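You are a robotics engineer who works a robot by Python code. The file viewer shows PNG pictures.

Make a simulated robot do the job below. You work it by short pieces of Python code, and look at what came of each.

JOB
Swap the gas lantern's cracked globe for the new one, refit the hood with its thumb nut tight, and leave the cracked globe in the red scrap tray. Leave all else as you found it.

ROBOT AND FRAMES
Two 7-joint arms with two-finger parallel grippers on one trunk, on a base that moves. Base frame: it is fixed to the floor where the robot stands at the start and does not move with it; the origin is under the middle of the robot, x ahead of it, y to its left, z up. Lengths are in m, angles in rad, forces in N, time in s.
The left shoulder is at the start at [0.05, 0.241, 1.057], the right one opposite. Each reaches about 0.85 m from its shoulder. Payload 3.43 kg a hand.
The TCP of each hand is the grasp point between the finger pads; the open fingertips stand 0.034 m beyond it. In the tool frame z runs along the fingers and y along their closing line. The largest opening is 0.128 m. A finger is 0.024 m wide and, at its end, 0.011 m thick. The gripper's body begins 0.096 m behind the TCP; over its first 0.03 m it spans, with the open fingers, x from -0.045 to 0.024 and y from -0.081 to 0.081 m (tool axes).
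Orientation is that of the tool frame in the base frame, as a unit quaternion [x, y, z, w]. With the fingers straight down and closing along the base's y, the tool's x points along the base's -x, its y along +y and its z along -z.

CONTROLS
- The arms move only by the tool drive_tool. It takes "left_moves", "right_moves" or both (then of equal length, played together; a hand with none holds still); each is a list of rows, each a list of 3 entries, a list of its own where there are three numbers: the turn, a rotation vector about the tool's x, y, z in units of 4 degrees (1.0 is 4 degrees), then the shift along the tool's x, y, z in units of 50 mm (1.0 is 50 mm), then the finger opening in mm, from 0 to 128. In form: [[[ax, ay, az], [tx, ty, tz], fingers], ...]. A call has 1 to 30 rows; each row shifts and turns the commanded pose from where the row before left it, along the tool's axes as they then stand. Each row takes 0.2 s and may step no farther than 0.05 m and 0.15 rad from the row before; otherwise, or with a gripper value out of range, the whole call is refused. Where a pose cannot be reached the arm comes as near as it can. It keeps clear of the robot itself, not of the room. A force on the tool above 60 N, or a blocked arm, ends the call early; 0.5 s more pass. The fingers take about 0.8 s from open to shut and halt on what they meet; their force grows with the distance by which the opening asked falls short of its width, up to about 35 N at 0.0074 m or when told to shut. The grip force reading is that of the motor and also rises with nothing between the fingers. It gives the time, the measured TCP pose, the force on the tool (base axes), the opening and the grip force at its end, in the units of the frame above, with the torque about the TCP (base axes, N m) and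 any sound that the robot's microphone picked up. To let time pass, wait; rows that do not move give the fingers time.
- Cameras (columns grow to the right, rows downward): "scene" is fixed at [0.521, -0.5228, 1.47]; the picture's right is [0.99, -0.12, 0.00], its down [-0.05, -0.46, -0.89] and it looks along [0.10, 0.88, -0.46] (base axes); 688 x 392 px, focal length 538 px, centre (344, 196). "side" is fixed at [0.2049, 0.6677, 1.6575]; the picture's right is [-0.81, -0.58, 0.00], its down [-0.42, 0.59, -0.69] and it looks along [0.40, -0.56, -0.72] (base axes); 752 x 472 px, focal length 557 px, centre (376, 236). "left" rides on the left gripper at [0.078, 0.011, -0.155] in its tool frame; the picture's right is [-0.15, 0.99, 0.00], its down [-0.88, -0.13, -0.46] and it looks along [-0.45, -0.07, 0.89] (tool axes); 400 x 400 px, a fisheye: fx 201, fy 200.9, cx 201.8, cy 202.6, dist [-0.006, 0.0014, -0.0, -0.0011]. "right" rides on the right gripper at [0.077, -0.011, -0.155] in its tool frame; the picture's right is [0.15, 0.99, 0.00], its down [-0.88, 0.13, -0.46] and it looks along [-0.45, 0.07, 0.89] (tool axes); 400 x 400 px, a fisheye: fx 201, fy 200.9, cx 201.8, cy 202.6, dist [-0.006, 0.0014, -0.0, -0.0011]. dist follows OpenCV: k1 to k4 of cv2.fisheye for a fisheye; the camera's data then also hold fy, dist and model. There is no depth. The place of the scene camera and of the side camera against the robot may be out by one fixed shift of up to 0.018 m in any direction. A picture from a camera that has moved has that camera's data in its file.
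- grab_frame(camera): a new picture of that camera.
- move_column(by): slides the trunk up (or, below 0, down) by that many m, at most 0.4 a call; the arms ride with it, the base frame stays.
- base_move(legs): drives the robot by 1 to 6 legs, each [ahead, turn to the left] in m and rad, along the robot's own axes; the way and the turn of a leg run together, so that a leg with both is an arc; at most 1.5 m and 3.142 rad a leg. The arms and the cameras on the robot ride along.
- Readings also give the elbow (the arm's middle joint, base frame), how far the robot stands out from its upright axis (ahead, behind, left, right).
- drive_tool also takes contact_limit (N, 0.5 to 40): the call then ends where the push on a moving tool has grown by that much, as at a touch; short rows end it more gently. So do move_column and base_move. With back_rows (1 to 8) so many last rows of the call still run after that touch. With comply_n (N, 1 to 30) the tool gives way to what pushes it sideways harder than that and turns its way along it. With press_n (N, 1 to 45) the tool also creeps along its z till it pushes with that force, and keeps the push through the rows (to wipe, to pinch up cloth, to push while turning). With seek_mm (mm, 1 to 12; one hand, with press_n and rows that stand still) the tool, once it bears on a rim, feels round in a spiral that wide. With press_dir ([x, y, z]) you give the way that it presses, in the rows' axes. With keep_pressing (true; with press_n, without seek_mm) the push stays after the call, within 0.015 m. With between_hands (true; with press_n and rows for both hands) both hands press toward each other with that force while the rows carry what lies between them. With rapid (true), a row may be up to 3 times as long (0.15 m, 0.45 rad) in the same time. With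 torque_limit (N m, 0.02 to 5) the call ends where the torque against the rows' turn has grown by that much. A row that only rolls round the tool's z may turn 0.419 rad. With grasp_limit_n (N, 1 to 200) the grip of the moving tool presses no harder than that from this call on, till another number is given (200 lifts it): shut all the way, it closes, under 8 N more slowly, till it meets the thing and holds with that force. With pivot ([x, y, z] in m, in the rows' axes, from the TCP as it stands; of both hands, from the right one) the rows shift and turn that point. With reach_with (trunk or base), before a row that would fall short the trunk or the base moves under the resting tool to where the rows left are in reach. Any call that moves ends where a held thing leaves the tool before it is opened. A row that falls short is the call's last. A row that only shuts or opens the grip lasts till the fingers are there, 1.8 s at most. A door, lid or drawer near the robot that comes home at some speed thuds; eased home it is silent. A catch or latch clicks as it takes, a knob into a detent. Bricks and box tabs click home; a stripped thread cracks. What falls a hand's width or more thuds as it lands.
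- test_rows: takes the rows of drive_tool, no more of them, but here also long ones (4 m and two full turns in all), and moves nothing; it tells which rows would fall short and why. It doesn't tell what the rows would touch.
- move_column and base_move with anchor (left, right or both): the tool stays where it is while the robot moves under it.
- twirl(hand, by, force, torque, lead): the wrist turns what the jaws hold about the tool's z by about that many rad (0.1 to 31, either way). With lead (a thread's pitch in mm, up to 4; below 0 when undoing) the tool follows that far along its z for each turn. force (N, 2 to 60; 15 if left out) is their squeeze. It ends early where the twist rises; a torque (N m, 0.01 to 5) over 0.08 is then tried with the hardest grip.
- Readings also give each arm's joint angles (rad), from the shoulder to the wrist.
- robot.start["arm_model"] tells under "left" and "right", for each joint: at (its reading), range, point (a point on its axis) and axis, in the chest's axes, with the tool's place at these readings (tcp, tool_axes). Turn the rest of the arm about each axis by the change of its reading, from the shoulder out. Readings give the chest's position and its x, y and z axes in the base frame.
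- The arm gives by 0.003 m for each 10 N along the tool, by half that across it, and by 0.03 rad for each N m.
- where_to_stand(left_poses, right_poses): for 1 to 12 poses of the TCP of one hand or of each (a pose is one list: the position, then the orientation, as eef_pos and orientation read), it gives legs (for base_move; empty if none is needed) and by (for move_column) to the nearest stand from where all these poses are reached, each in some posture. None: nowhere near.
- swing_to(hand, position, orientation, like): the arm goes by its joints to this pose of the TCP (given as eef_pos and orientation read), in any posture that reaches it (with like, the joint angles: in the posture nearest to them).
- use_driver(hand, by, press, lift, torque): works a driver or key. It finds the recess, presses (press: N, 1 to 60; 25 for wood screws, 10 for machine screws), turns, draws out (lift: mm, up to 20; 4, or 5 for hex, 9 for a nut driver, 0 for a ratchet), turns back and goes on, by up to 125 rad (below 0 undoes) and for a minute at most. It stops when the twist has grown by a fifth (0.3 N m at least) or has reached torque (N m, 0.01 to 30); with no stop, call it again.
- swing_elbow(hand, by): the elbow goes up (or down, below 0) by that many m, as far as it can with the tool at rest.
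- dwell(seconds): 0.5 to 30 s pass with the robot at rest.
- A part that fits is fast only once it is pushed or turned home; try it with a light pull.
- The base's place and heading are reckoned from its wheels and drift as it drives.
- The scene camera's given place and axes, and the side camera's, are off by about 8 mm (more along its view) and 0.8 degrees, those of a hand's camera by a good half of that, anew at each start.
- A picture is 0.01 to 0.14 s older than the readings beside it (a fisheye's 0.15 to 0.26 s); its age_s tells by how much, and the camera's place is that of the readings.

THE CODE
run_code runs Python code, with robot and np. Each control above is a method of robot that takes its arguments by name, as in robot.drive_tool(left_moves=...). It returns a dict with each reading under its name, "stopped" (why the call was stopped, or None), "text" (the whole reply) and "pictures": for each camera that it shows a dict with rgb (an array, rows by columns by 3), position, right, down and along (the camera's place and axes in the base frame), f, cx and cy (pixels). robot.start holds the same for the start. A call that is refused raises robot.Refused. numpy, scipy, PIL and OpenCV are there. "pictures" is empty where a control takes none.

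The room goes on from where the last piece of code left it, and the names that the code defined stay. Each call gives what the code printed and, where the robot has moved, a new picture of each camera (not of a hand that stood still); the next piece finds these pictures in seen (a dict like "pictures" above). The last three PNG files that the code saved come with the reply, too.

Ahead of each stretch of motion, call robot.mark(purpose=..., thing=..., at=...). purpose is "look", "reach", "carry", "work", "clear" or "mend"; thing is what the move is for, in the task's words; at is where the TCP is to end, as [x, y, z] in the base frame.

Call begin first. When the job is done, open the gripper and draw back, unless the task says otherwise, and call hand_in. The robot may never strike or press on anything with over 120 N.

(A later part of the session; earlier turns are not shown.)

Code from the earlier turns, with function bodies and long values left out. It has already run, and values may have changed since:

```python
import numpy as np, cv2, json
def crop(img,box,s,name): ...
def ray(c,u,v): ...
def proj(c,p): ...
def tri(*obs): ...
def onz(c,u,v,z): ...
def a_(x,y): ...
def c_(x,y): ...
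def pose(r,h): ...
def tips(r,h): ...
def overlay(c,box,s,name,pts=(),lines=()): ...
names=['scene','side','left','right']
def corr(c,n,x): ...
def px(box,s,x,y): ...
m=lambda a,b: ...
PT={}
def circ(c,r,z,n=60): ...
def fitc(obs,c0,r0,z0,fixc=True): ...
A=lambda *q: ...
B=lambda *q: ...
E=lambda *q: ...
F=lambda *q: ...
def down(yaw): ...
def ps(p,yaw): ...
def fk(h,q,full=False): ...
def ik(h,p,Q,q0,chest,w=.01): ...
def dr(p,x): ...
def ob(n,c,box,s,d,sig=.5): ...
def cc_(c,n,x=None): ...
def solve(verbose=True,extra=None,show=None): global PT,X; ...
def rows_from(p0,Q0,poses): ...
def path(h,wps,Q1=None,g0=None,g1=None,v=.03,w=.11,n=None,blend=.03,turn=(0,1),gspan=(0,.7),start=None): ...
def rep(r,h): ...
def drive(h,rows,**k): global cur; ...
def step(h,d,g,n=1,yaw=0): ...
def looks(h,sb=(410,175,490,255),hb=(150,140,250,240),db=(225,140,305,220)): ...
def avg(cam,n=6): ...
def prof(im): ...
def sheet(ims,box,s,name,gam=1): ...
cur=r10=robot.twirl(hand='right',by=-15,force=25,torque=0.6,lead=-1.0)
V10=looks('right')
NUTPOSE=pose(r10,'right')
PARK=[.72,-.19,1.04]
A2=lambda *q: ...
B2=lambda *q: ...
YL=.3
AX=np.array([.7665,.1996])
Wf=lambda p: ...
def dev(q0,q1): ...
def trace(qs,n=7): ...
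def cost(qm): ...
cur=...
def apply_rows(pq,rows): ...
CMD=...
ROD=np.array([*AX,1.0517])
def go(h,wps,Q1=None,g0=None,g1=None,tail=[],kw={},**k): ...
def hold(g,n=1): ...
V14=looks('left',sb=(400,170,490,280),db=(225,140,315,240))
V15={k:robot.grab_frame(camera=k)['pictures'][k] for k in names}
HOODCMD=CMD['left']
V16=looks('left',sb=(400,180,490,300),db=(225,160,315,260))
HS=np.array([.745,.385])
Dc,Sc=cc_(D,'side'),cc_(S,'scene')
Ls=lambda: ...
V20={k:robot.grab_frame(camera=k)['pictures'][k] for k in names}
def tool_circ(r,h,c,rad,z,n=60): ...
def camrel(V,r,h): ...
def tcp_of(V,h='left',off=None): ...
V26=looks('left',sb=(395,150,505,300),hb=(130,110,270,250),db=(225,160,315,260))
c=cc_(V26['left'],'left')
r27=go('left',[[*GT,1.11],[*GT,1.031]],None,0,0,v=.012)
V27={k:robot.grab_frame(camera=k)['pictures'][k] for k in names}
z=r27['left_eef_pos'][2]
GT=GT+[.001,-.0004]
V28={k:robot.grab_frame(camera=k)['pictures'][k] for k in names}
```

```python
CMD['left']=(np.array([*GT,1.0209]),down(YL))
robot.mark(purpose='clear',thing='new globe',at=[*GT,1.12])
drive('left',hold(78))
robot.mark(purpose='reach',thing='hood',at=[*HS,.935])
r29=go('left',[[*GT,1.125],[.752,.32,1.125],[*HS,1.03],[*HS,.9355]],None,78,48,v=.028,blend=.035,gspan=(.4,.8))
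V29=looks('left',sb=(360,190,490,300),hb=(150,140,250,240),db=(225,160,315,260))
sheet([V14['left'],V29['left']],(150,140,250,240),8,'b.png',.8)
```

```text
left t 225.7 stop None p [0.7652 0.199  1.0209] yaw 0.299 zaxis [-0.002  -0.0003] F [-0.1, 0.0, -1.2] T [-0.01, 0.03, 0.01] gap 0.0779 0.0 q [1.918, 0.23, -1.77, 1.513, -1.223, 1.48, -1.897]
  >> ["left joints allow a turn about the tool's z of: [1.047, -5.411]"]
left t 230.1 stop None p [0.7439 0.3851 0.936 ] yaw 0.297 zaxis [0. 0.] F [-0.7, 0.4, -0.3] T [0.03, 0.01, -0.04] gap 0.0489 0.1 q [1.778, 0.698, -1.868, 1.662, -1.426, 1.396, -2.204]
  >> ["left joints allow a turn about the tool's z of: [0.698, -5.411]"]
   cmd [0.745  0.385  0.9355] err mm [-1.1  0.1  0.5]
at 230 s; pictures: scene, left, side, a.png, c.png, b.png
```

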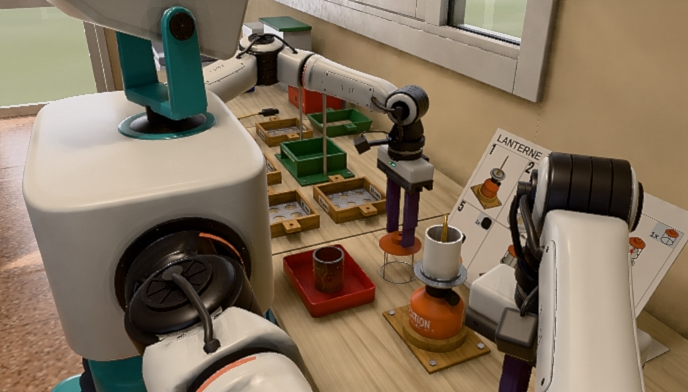

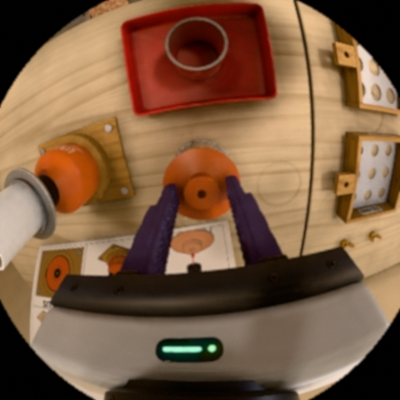

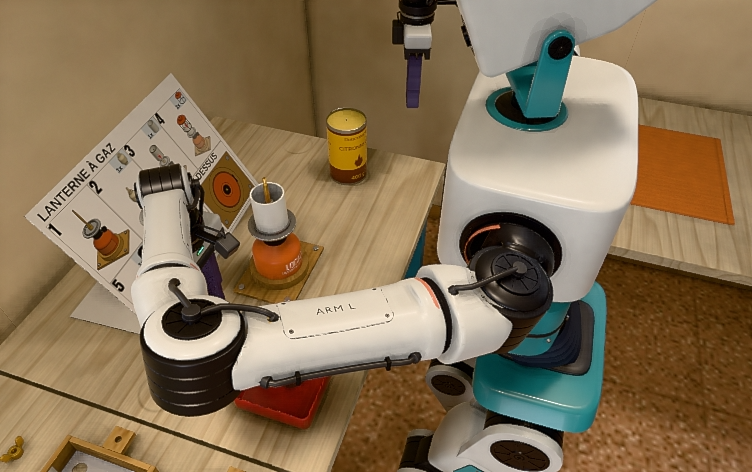

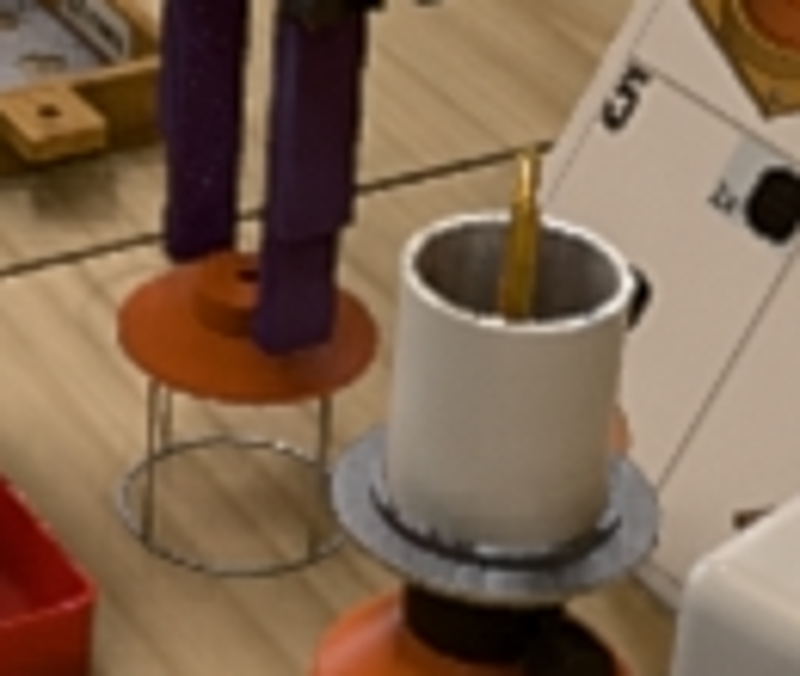

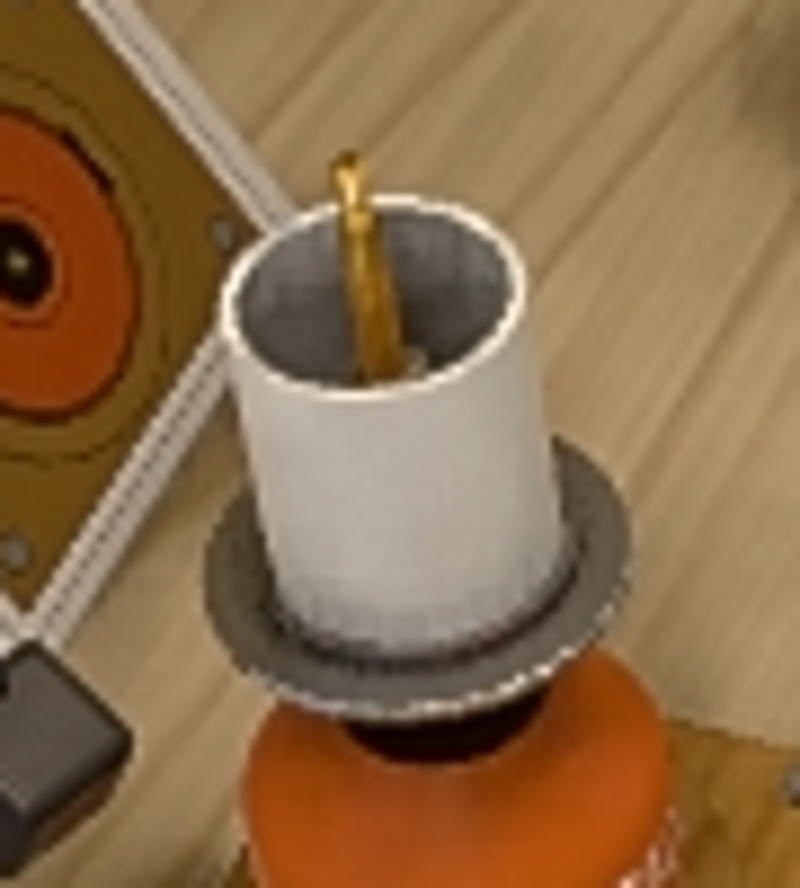

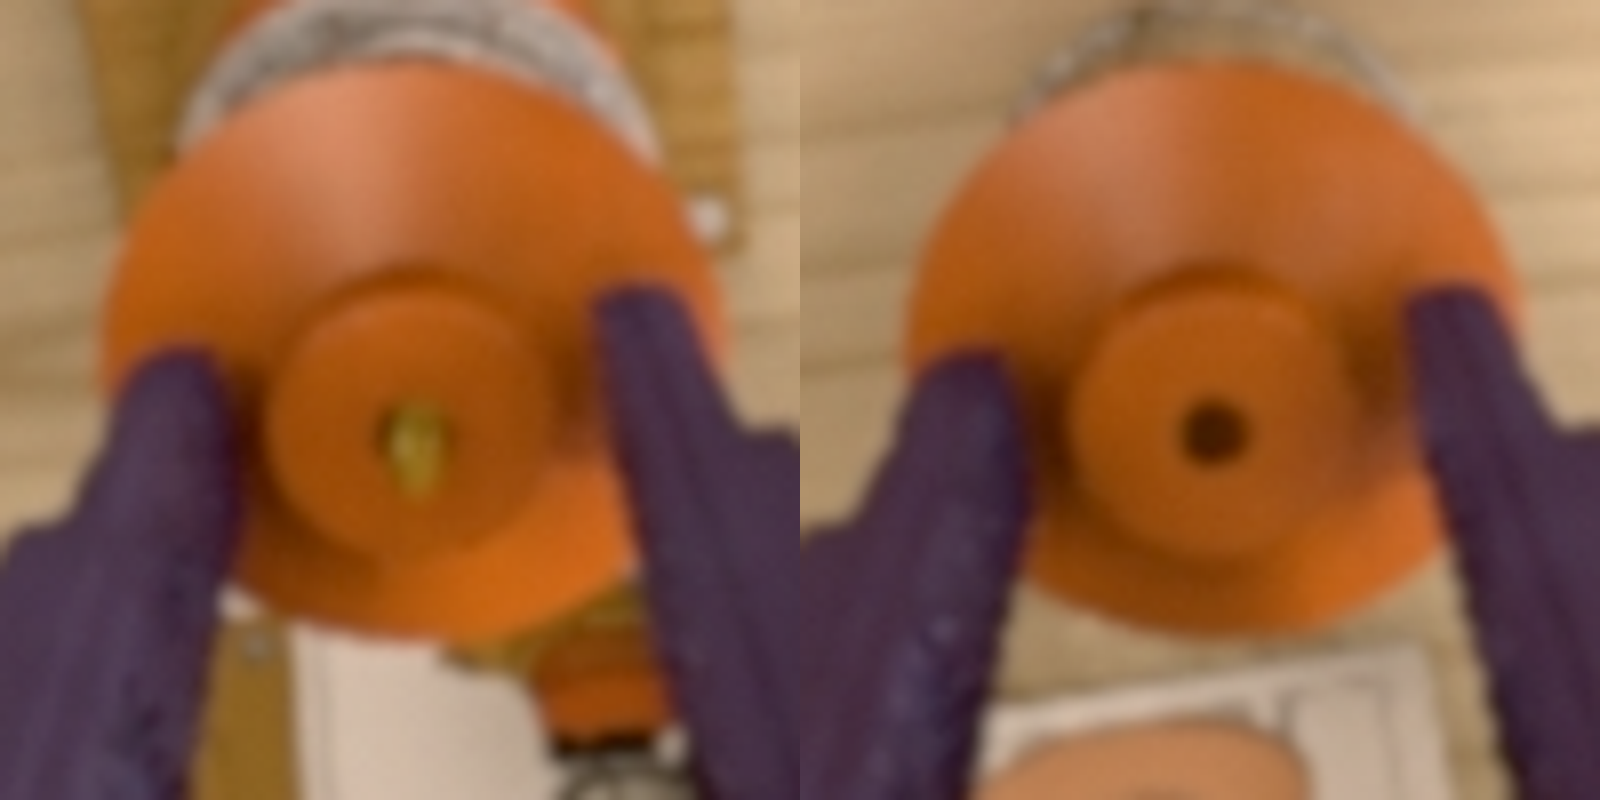

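```python
r30=drive('left',hold(0),grasp_limit_n=25)
HT=HOODCMD[0][:2].copy()
robot.mark(purpose='carry',thing='hood',at=[*HT,1.068])
r31=go('left',[[*HS,1.11],[.752,.32,1.20],[*HT,1.21],[*HT,1.165]],None,0,0,v=.028,blend=.03)
r32=go('left',[[*HT,1.106]],None,0,0,v=.011)
V32=looks('left',sb=(400,180,490,300),db=(225,160,315,260))
sheet([V16['left'],V32['left']],(150,105,250,240),7,'b.png',.8)
sheet([V16['scene'],V32['scene']],(408,190,482,295),10,'a.png',.8)
```

```text
left t 231.1 stop None p [0.7446 0.3849 0.937 ] yaw 0.299 zaxis [-0.0023  0.0017] F [0.2, 0.4, -0.1] T [0.0, 0.04, -0.01] gap 0.0346 22.8 q [1.78, 0.696, -1.866, 1.66, -1.424, 1.4, -2.206]
  >> ["left joints allow a turn about the tool's z of: [0.698, -5.411]"]
left t 235.8 stop None p [0.7642 0.1993 1.1658] yaw 0.299 zaxis [-0.0023  0.0017] F [-0.6, 0.0, -0.7] T [0.0, -0.03, 0.0] gap 0.0346 22.3 q [2.162, 0.162, -1.703, 1.265, -1.005, 1.719, -2.028]
  >> ["left joints allow a turn about the tool's z of: [1.047, -5.411]"]
   cmd [0.7657 0.1992 1.165 ] err mm [-1.5  0.1  0.8]
left t 237.5 stop None p [0.7655 0.1987 1.105 ] yaw 0.299 zaxis [-0.0023  0.0017] F [-0.1, -0.5, -0.4] T [-0.03, 0.0, -0.04] gap 0.0346 22.7 q [2.091, 0.201, -1.759, 1.401, -1.058, 1.59, -1.977]
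  >> ["left joints allow a turn about the tool's z of: [1.047, -5.411]"]
   cmd [0.7657 0.1992 1.106 ] err mm [-0.2 -0.5 -1. ]
at 238 s; pictures: scene, left, side, c.png, b.png, a.png
```

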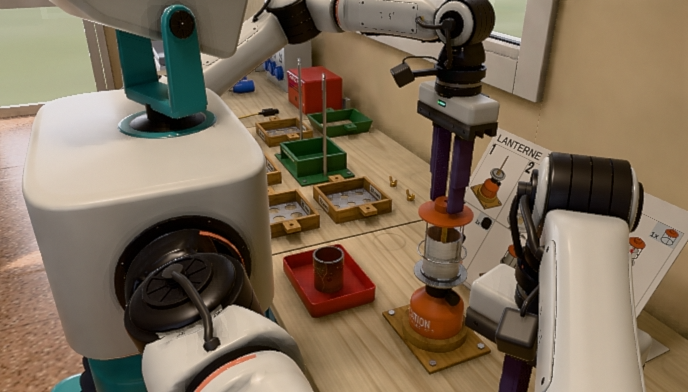

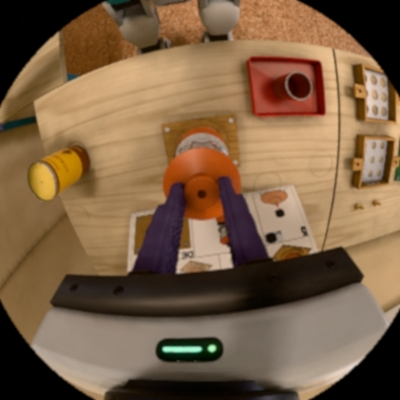

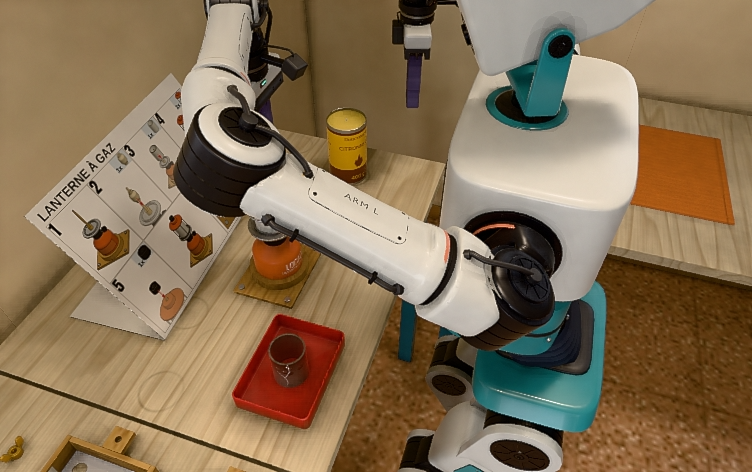

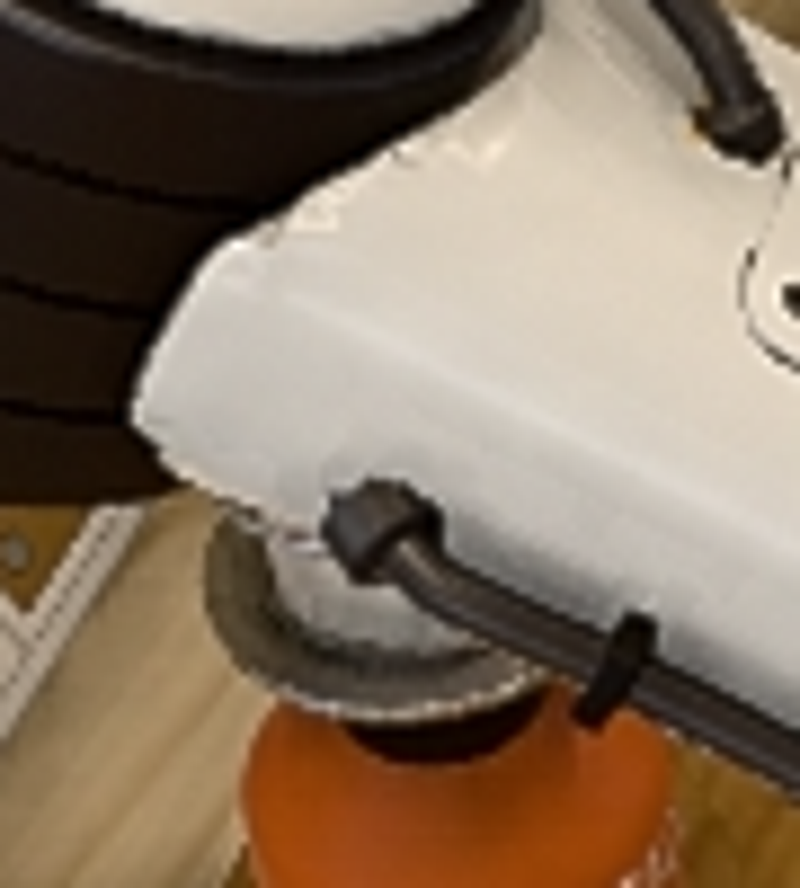

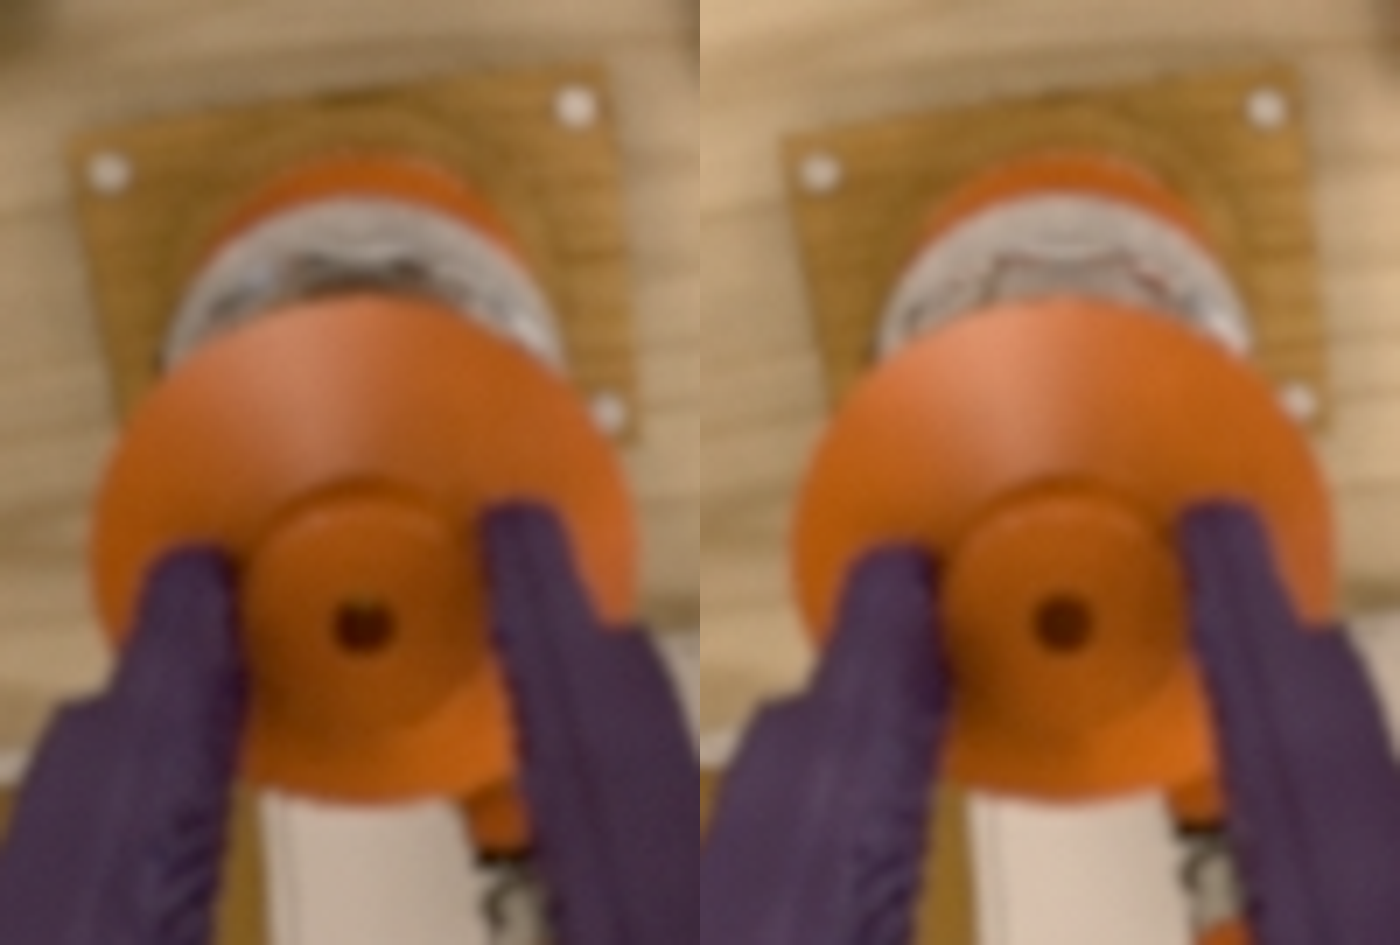

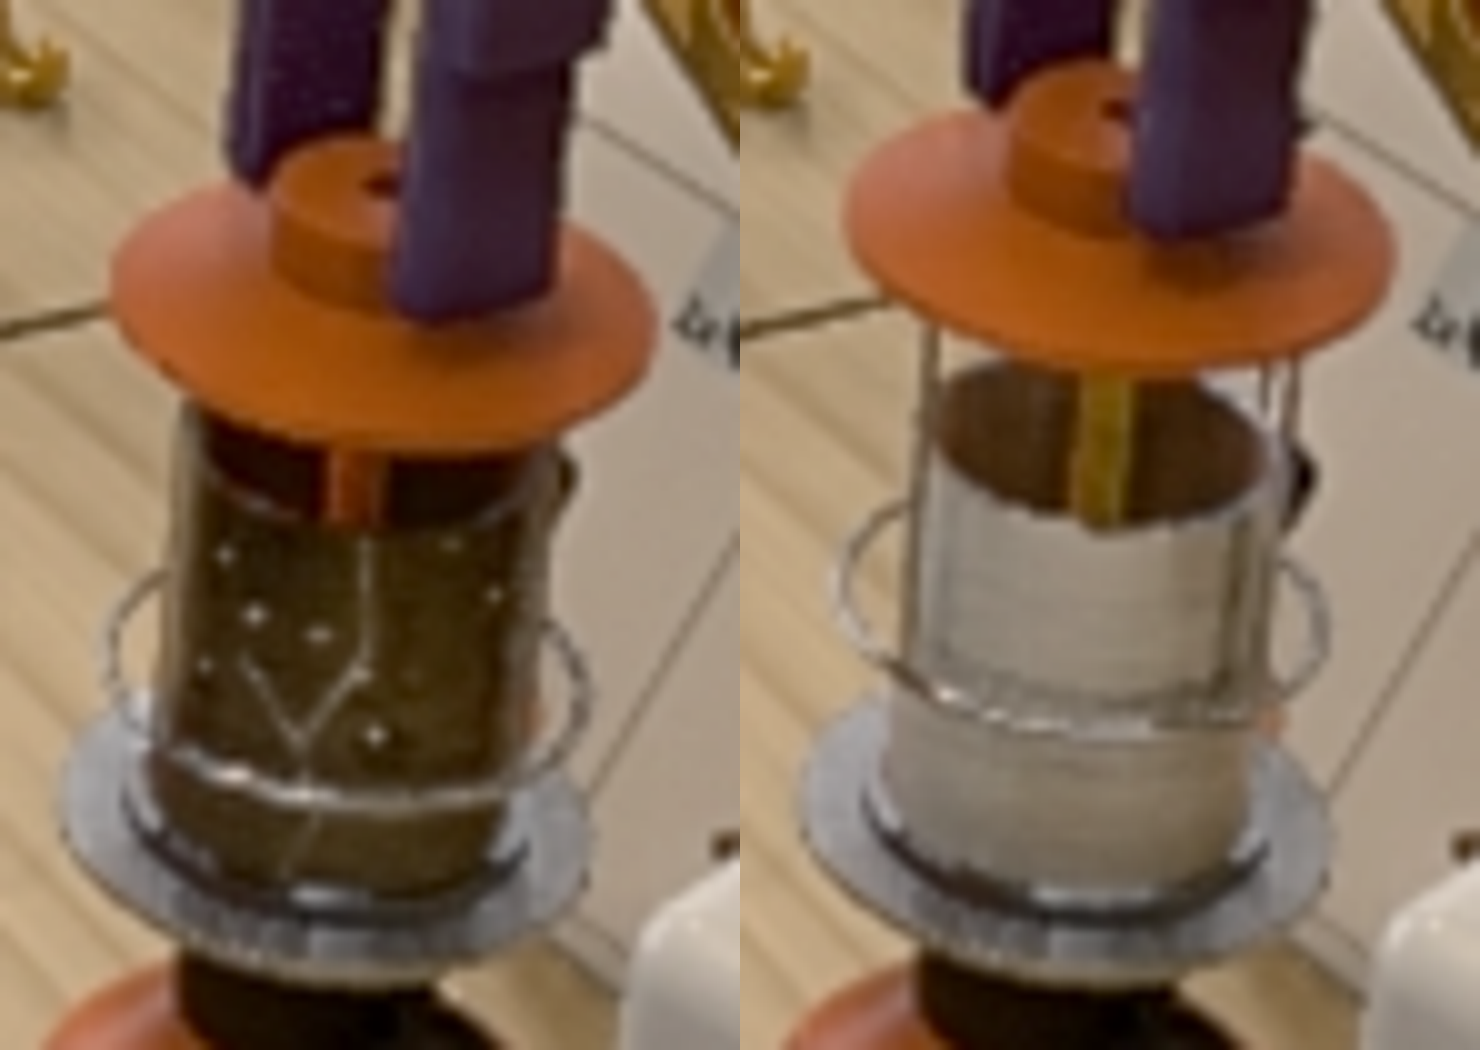

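```python
HT=HT+[.0012,.0004]
r33=go('left',[[*HT,1.102],[*HT,1.062]],None,0,0,v=.0035,blend=.001,kw=dict(contact_limit=3))
V33=looks('left',sb=(400,180,490,300),db=(225,160,315,260))
sheet([V15['left'],V33['left']],(150,105,250,240),7,'b.png',.8)
sheet([V15['scene'],V33['scene']],(408,190,482,295),10,'a.png',.8)
```

```text
left t 240.6 stop stopped in row 13 (left hand): the force on the tool changed by as much as was asked; the commanded pose now lies on the row's line, as far along as the tool got p [0.7661 0.2002 1.0747] yaw 0.299 zaxis [-0.002  -0.0003] F [-1.1, -1.2, -0.8] T [0.0, 0.01, 0.01] gap 0.0346 22.3 q [2.044, 0.211, -1.782, 1.447, -1.1, 1.534, -1.957]
  >> ["left joints allow a turn about the tool's z of: [1.047, -5.411]", "stopped in row 13 (left hand): the force on the tool changed by as much as was asked; the commanded pose now lies on the row's line, as far along as the tool got"]
   cmd [0.7661 0.2002 1.0747] err mm [0. 0. 0.]
at 241 s; pictures: scene, left, side, c.png, b.png, a.png
```

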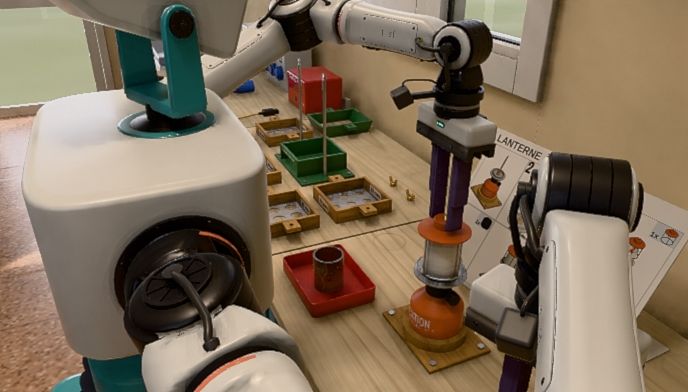

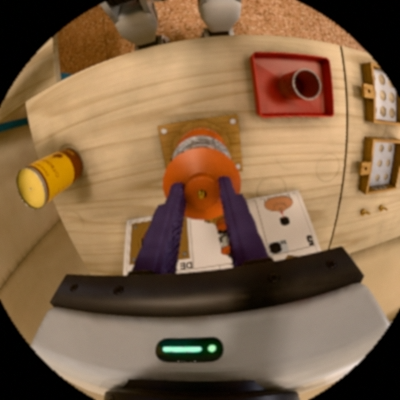

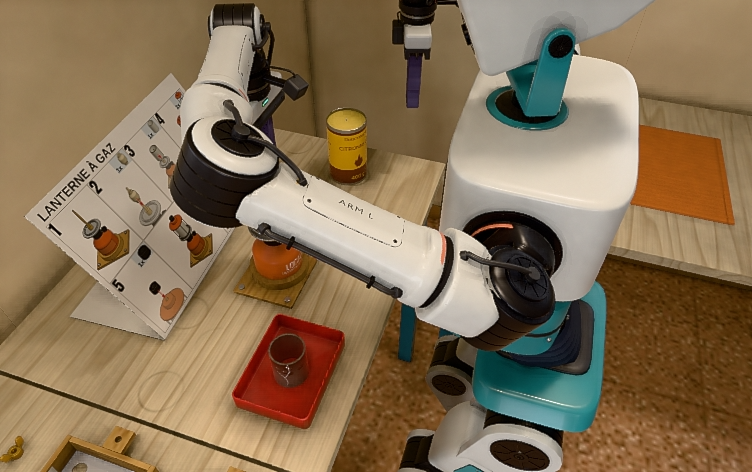

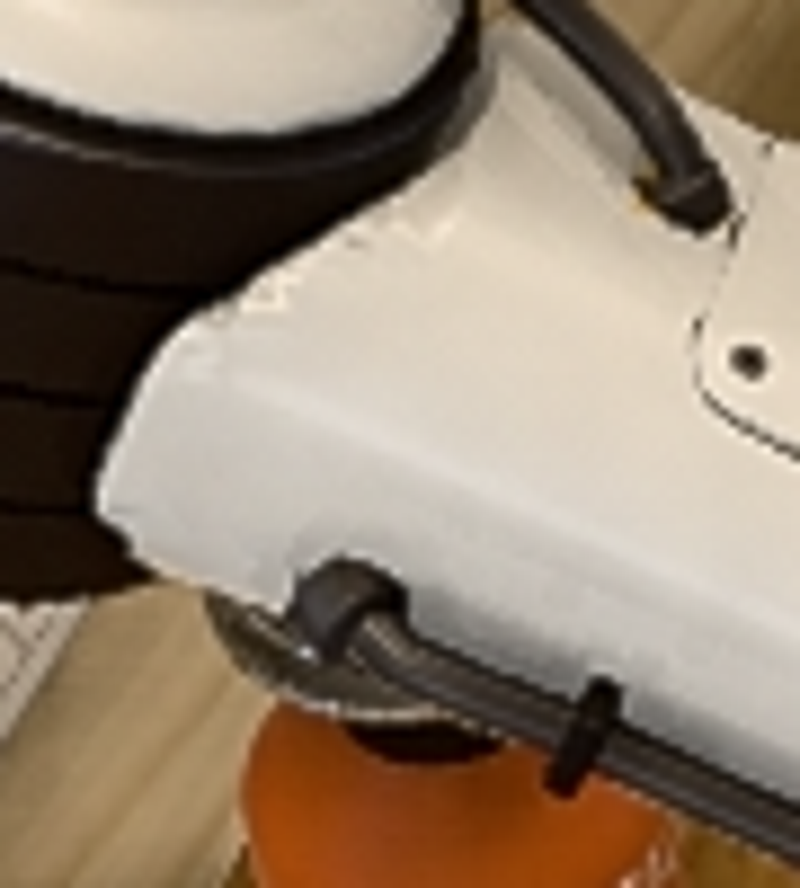

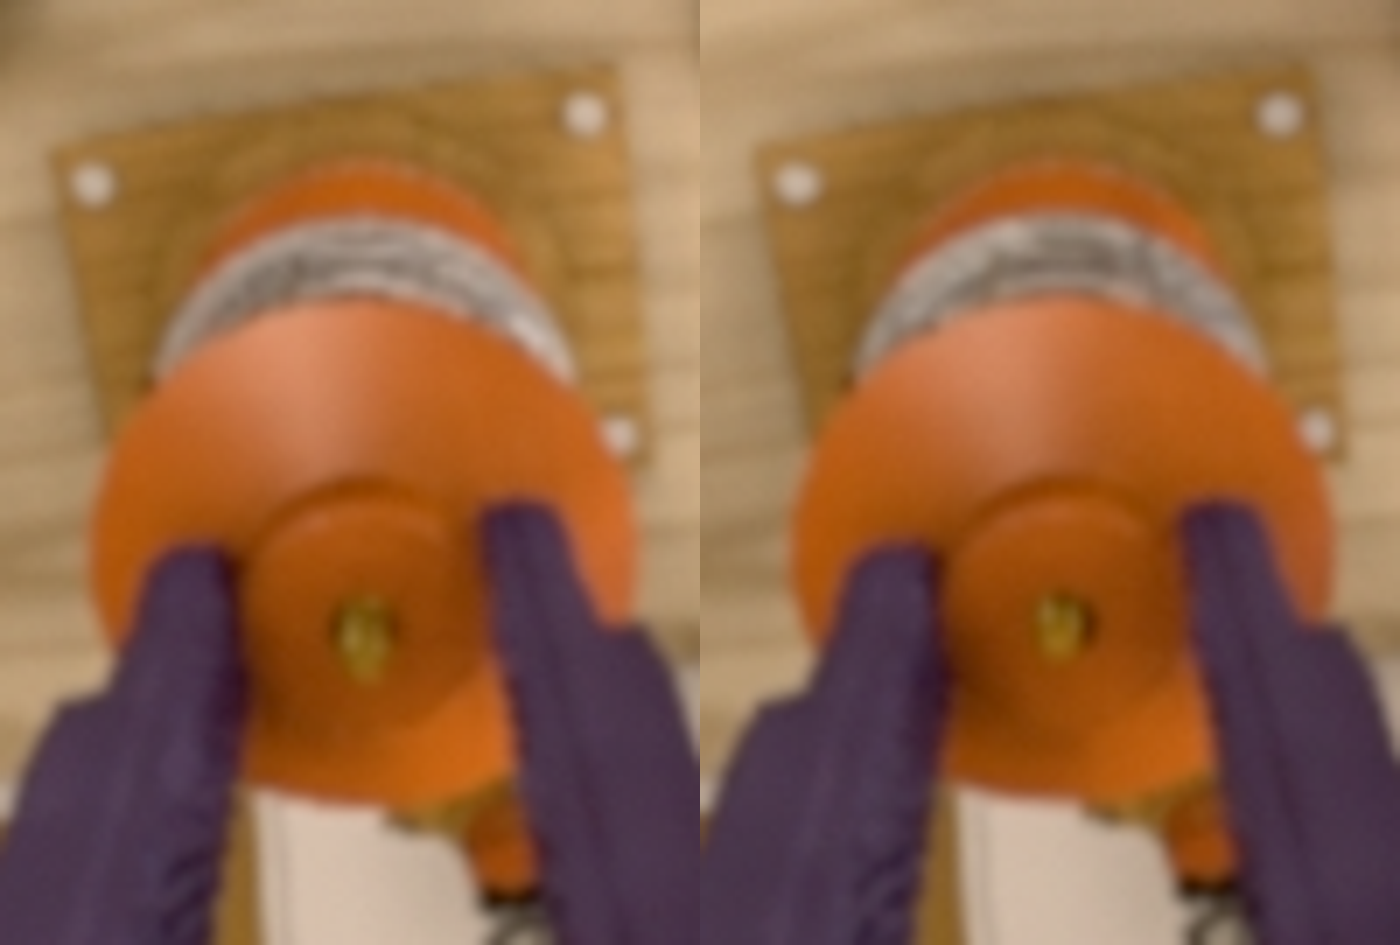

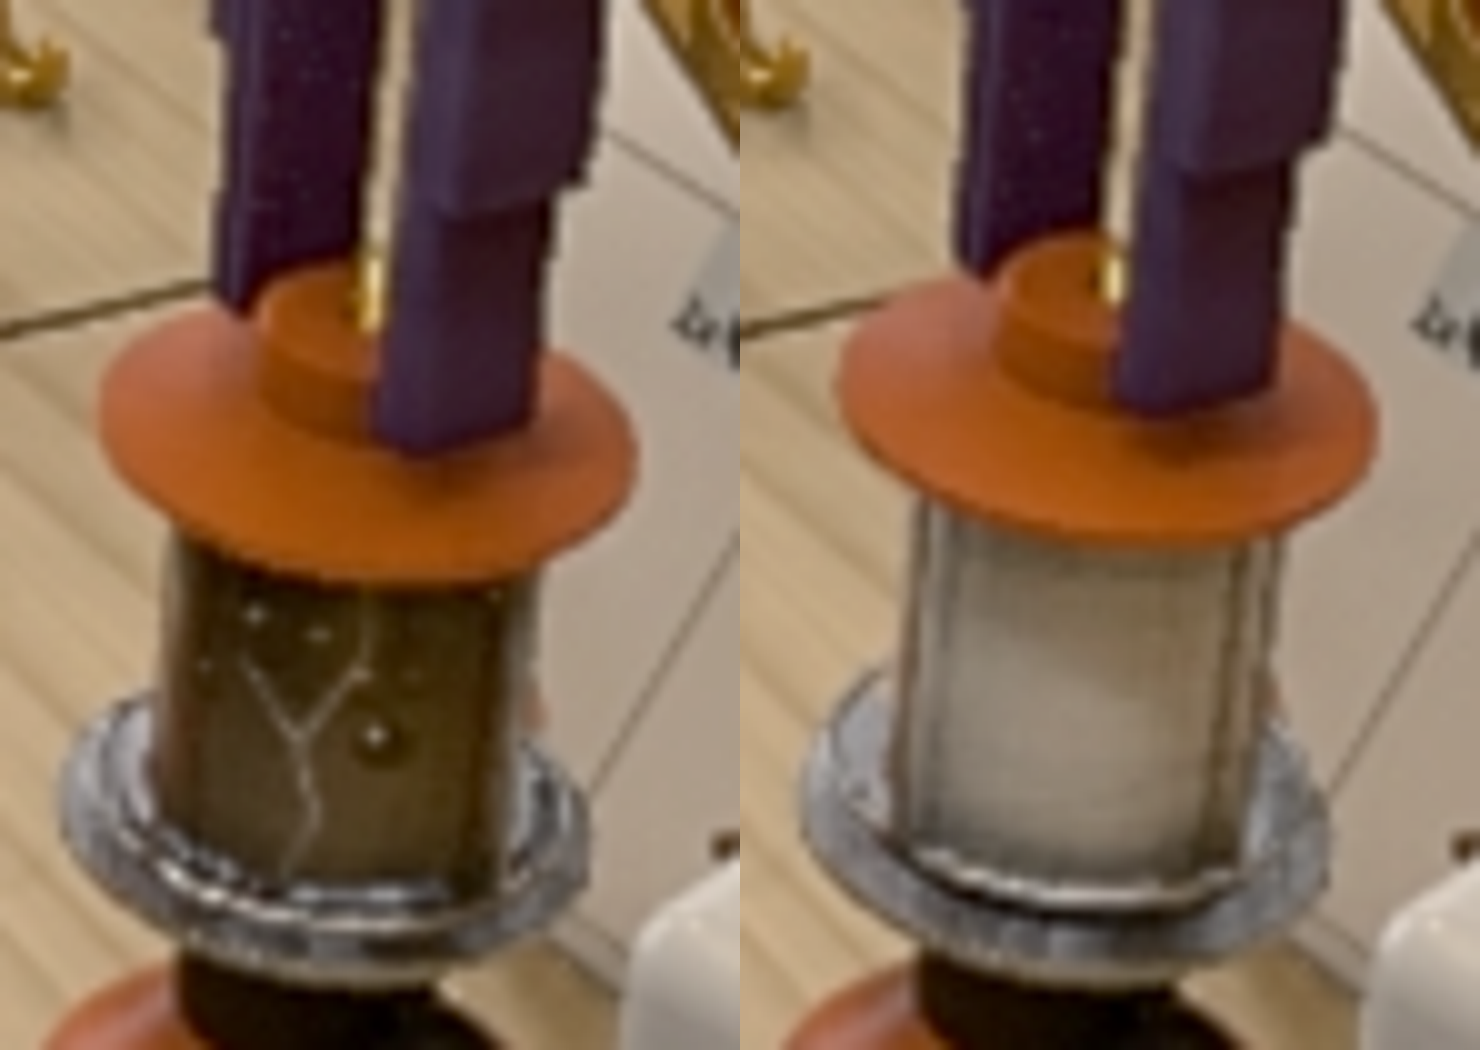

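```python
CMD['left']=(np.array([*HT,1.0747]),down(YL))
HT2=HT+[0.0,-.001]
r34=go('left',[[*HT2,1.0745],[*HT2,1.063]],None,0,0,v=.002,blend=.0005,kw=dict(contact_limit=3))
V34=looks('left',sb=(400,180,490,300),db=(225,160,315,260))
sheet([V15['left'],V34['left']],(150,105,250,240),7,'b.png',.8)
sheet([V15['scene'],V34['scene']],(408,190,482,295),10,'a.png',.8)
```

```text
left t 242.5 stop stopped in row 7 (left hand): the force on the tool changed by as much as was asked; the commanded pose now lies on the row's line, as far along as the tool got p [0.7653 0.1995 1.07  ] yaw 0.299 zaxis [-0.0023  0.0017] F [-1.6, 0.4, -0.5] T [-0.02, -0.02, -0.04] gap 0.0346 21.9 q [2.035, 0.208, -1.784, 1.45, -1.107, 1.527, -1.951]
  >> ["left joints allow a turn about the tool's z of: [1.047, -5.411]", "stopped in row 7 (left hand): the force on the tool changed by as much as was asked; the commanded pose now lies on the row's line, as far along as the tool got"]
   cmd [0.7653 0.1995 1.07  ] err mm [0. 0. 0.]
at 242 s; pictures: scene, left, side, c.png, b.png, a.png
```

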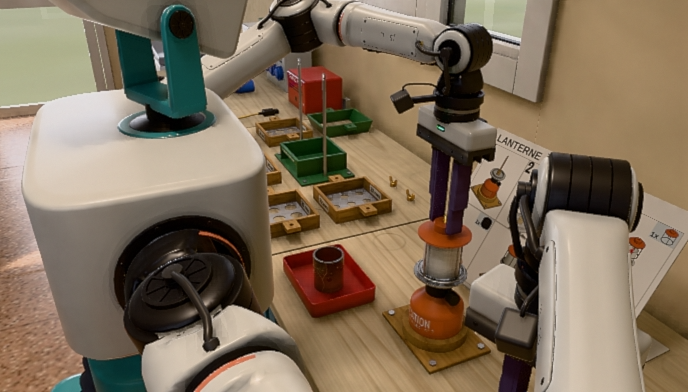

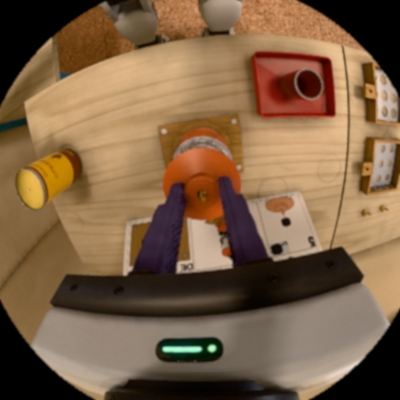

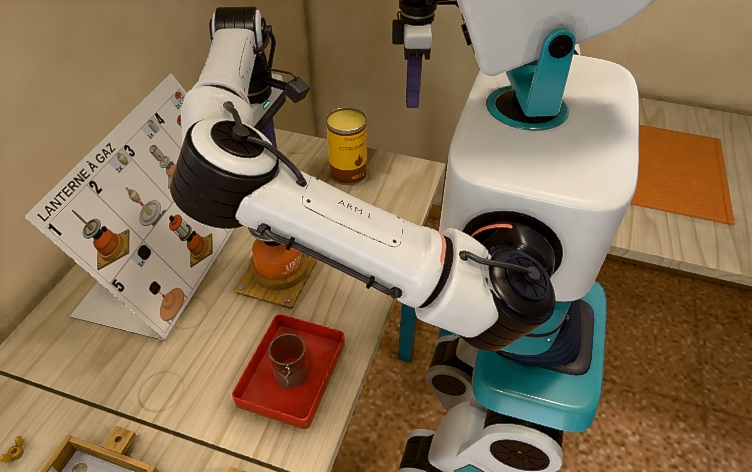

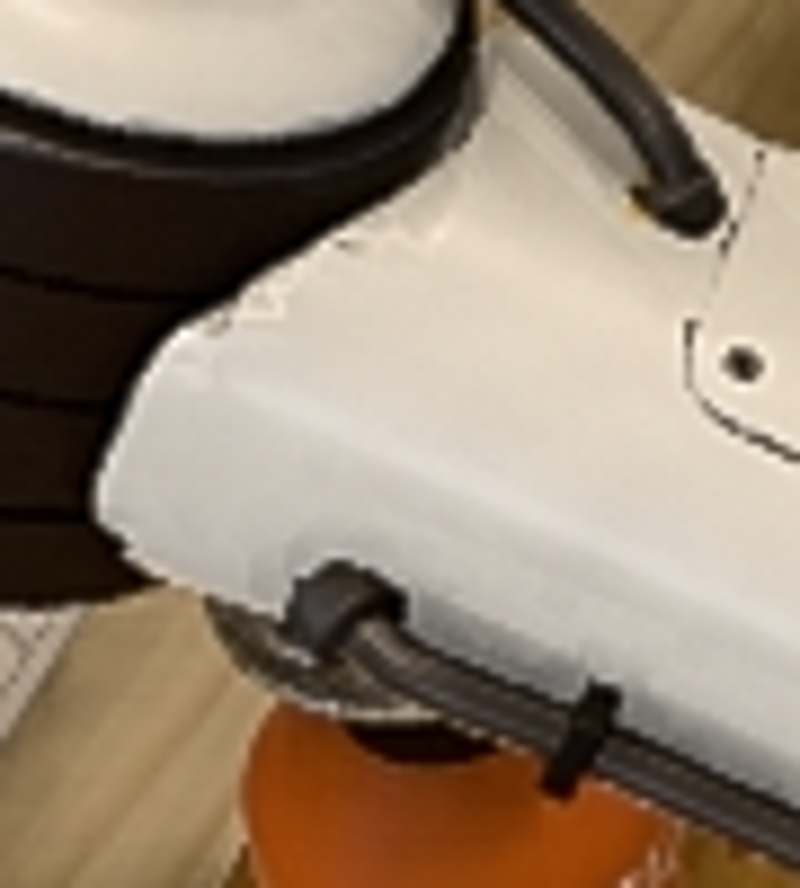

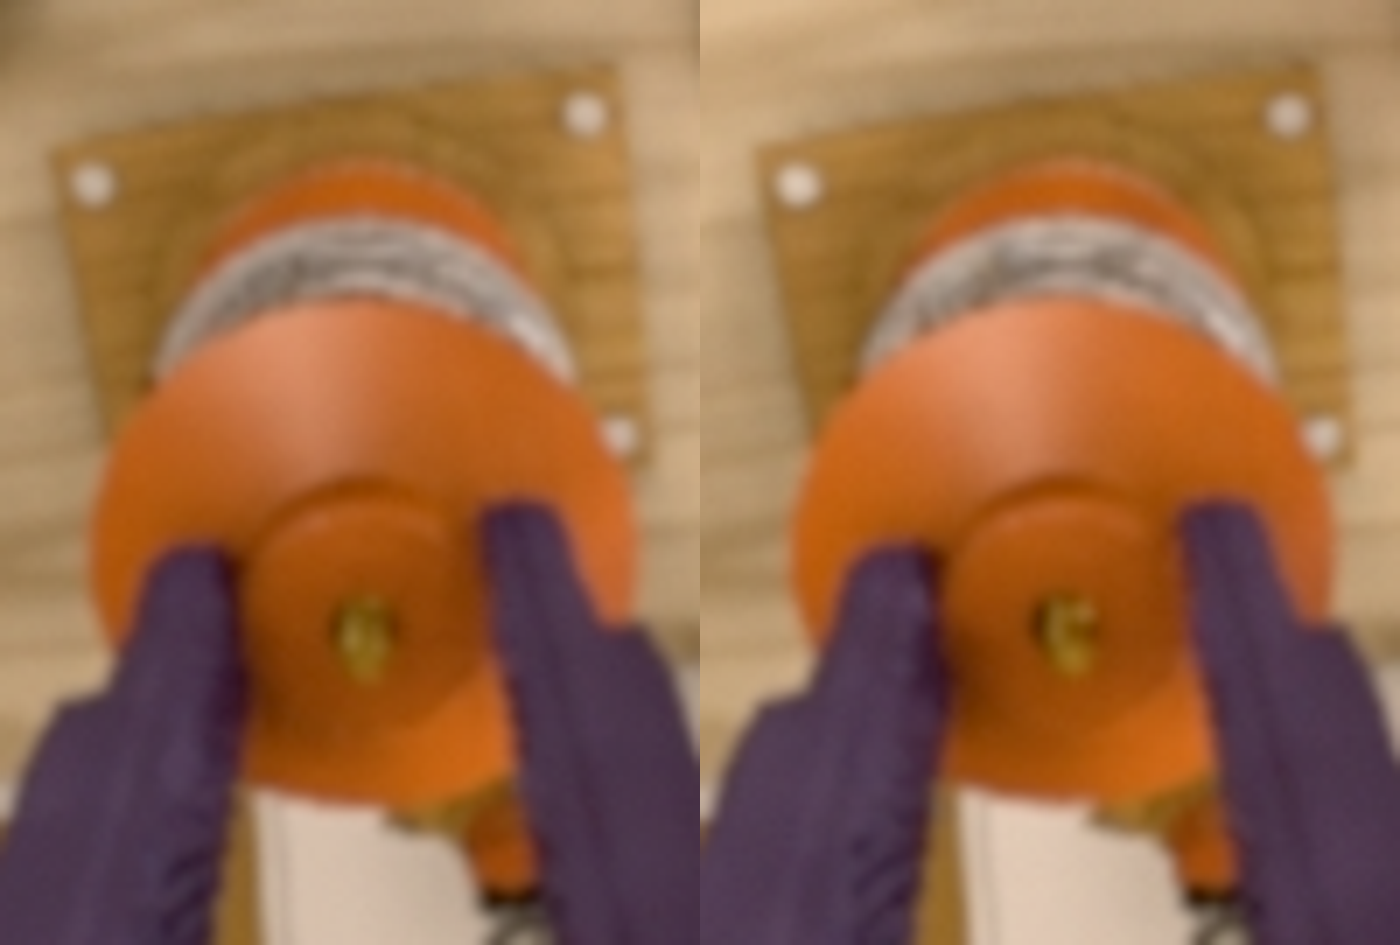

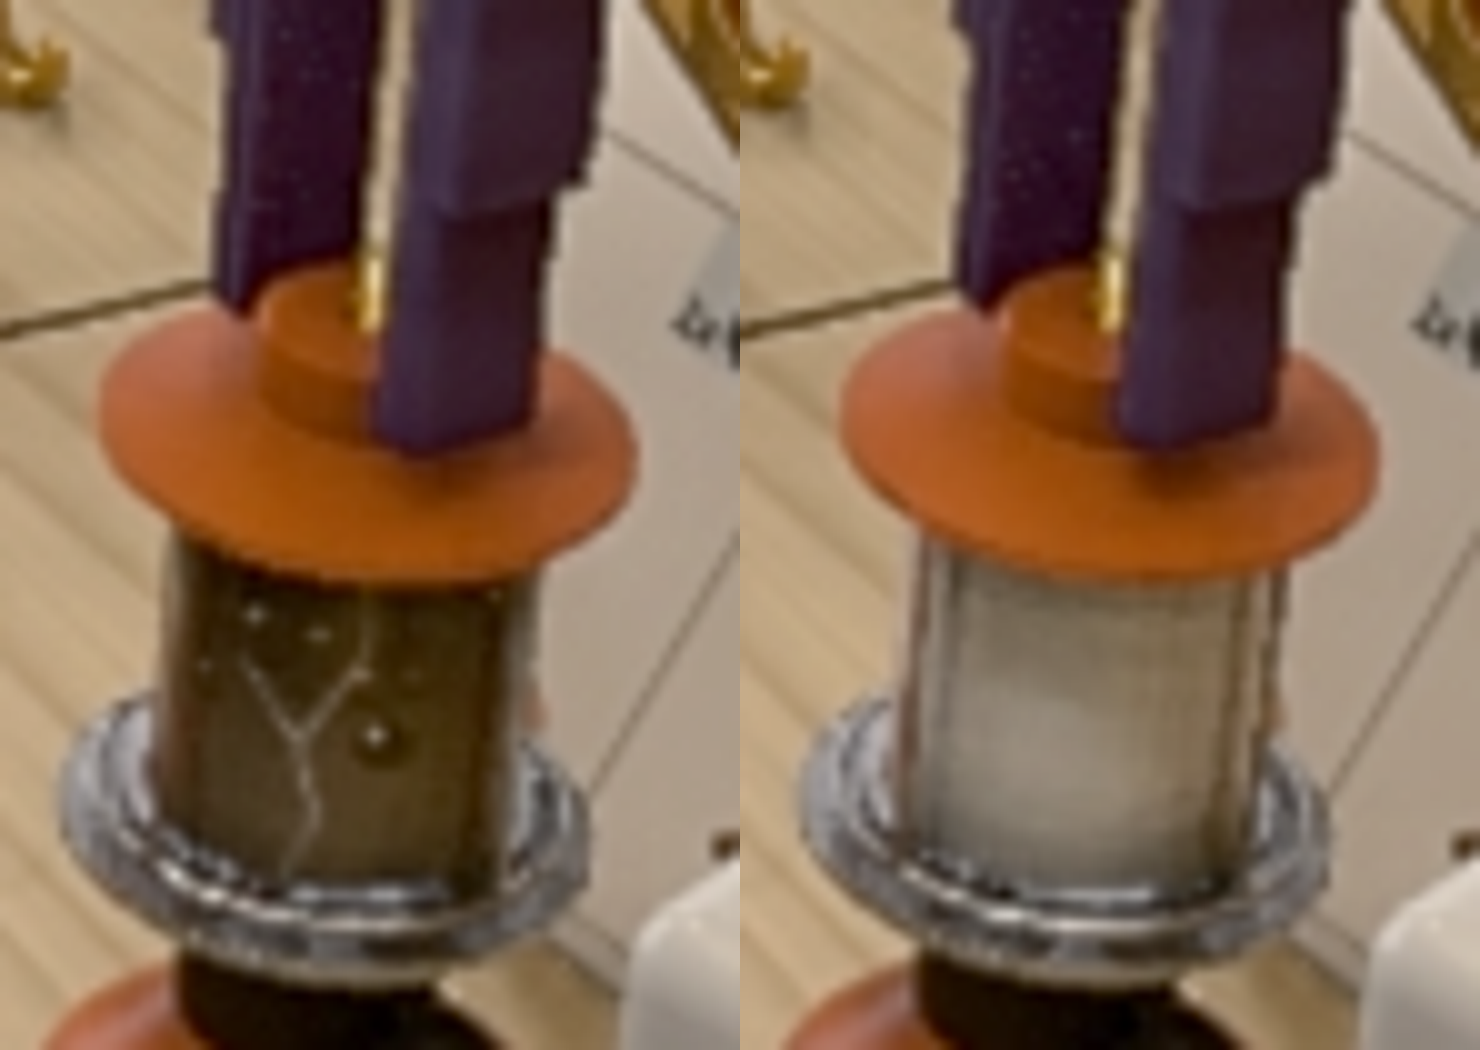

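```python
CMD['left']=(np.array([*HT2,1.0695]),down(YL))
_c=cur;cur=r10
rows_=step('right',[0,0,.006],0)+path('right',[[.7661,.1997,1.135],[.745,.05,1.135],PARK],down(.6),0,0,v=.035,blend=.02,turn=(.15,1));cur=_c
CMD['right']=apply_rows(NUTPOSE,rows_);print(CMD['right'][0],cur['right_eef_pos'])
LP=[.68,.47,1.02]
L=path('left',[[*HT2,1.12],[.73,.33,1.12],LP],None,52,52,v=.03,blend=.025,start=CMD['left'])
NT=NUTPOSE[0]
Rr=path('right',[[.745,.03,1.135],[NT[0],NT[1],1.135],[NT[0],NT[1],1.101]],NUTPOSE[1],0,0,v=.033,blend=.03,start=CMD['right'],turn=(0,.85))
Rr=hold(0,3)+Rr;L=L+hold(52,len(Rr)-len(L))
print(len(L),[round(float(np.linalg.norm((apply_rows(CMD['left'],L[:i])[0]-apply_rows(CMD['right'],Rr[:i])[0])[:2])),2) for i in range(len(L)+1)])
print(robot.test_rows(left_moves=L,right_moves=Rr)['text'])
robot.mark(purpose='clear',thing='hood',at=LP)
drive('left',hold(52))
robot.mark(purpose='carry',thing='thumb nut',at=[NT[0],NT[1],1.081])
cur=r35=robot.drive_tool(left_moves=L,right_moves=Rr);rep(cur,'left');rep(cur,'right')
CMD['left']=apply_rows(CMD['left'],L);CMD['right']=apply_rows(CMD['right'],Rr)
V35=looks('right',sb=(400,180,490,300),db=(225,140,305,250))
sheet([V10['right'],V35['right']],(145,95,255,225),7,'b.png',.7)
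```

```text
[ 0.72  -0.19   1.046] [0.721, -0.1911, 1.0486]
21 [0.39, 0.39, 0.39, 0.4, 0.41, 0.41, 0.42, 0.43, 0.43, 0.43, 0.42, 0.42, 0.41, 0.4, 0.38, 0.37, 0.35, 0.33, 0.3, 0.29, 0.28, 0.28]
every row is in reach
left t 243.2 stop None p [0.767  0.1975 1.07  ] yaw 0.299 zaxis [-0.0023  0.0017] F [0.2, -0.3, 0.1] T [-0.02, -0.02, 0.0] gap 0.0518 0.1 q [2.035, 0.206, -1.784, 1.445, -1.108, 1.527, -1.953]
  >> ["left joints allow a turn about the tool's z of: [1.047, -5.411]"]
left t 247.9 stop None p [0.6787 0.4709 1.0211] yaw 0.299 zaxis [-0.0023  0.0017] F [-0.5, 0.1, 1.0] T [-0.01, -0.01, 0.0] gap 0.0518 0.1 q [2.03, 0.995, -1.909, 1.787, -1.323, 1.573, -2.384]
  >> ["left joints allow a turn about the tool's z of: [0.524, -5.411]", "right joints allow a turn about the tool's z of: [6.109, -0.349]"]
right t 247.9 stop None p [0.7645 0.2017 1.1027] yaw 1.053 zaxis [-0.0121 -0.007 ] F [0.6, 0.2, -0.8] T [0.02, -0.01, -0.03] gap 0.0229 34.6 q [1.909, 0.101, -1.517, 1.295, -1.255, 1.749, -2.672]
  >> ["left joints allow a turn about the tool's z of: [0.524, -5.411]", "right joints allow a turn about the tool's z of: [6.109, -0.349]"]
at 248 s; pictures: scene, right, left, side, a.png, c.png, b.png
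```

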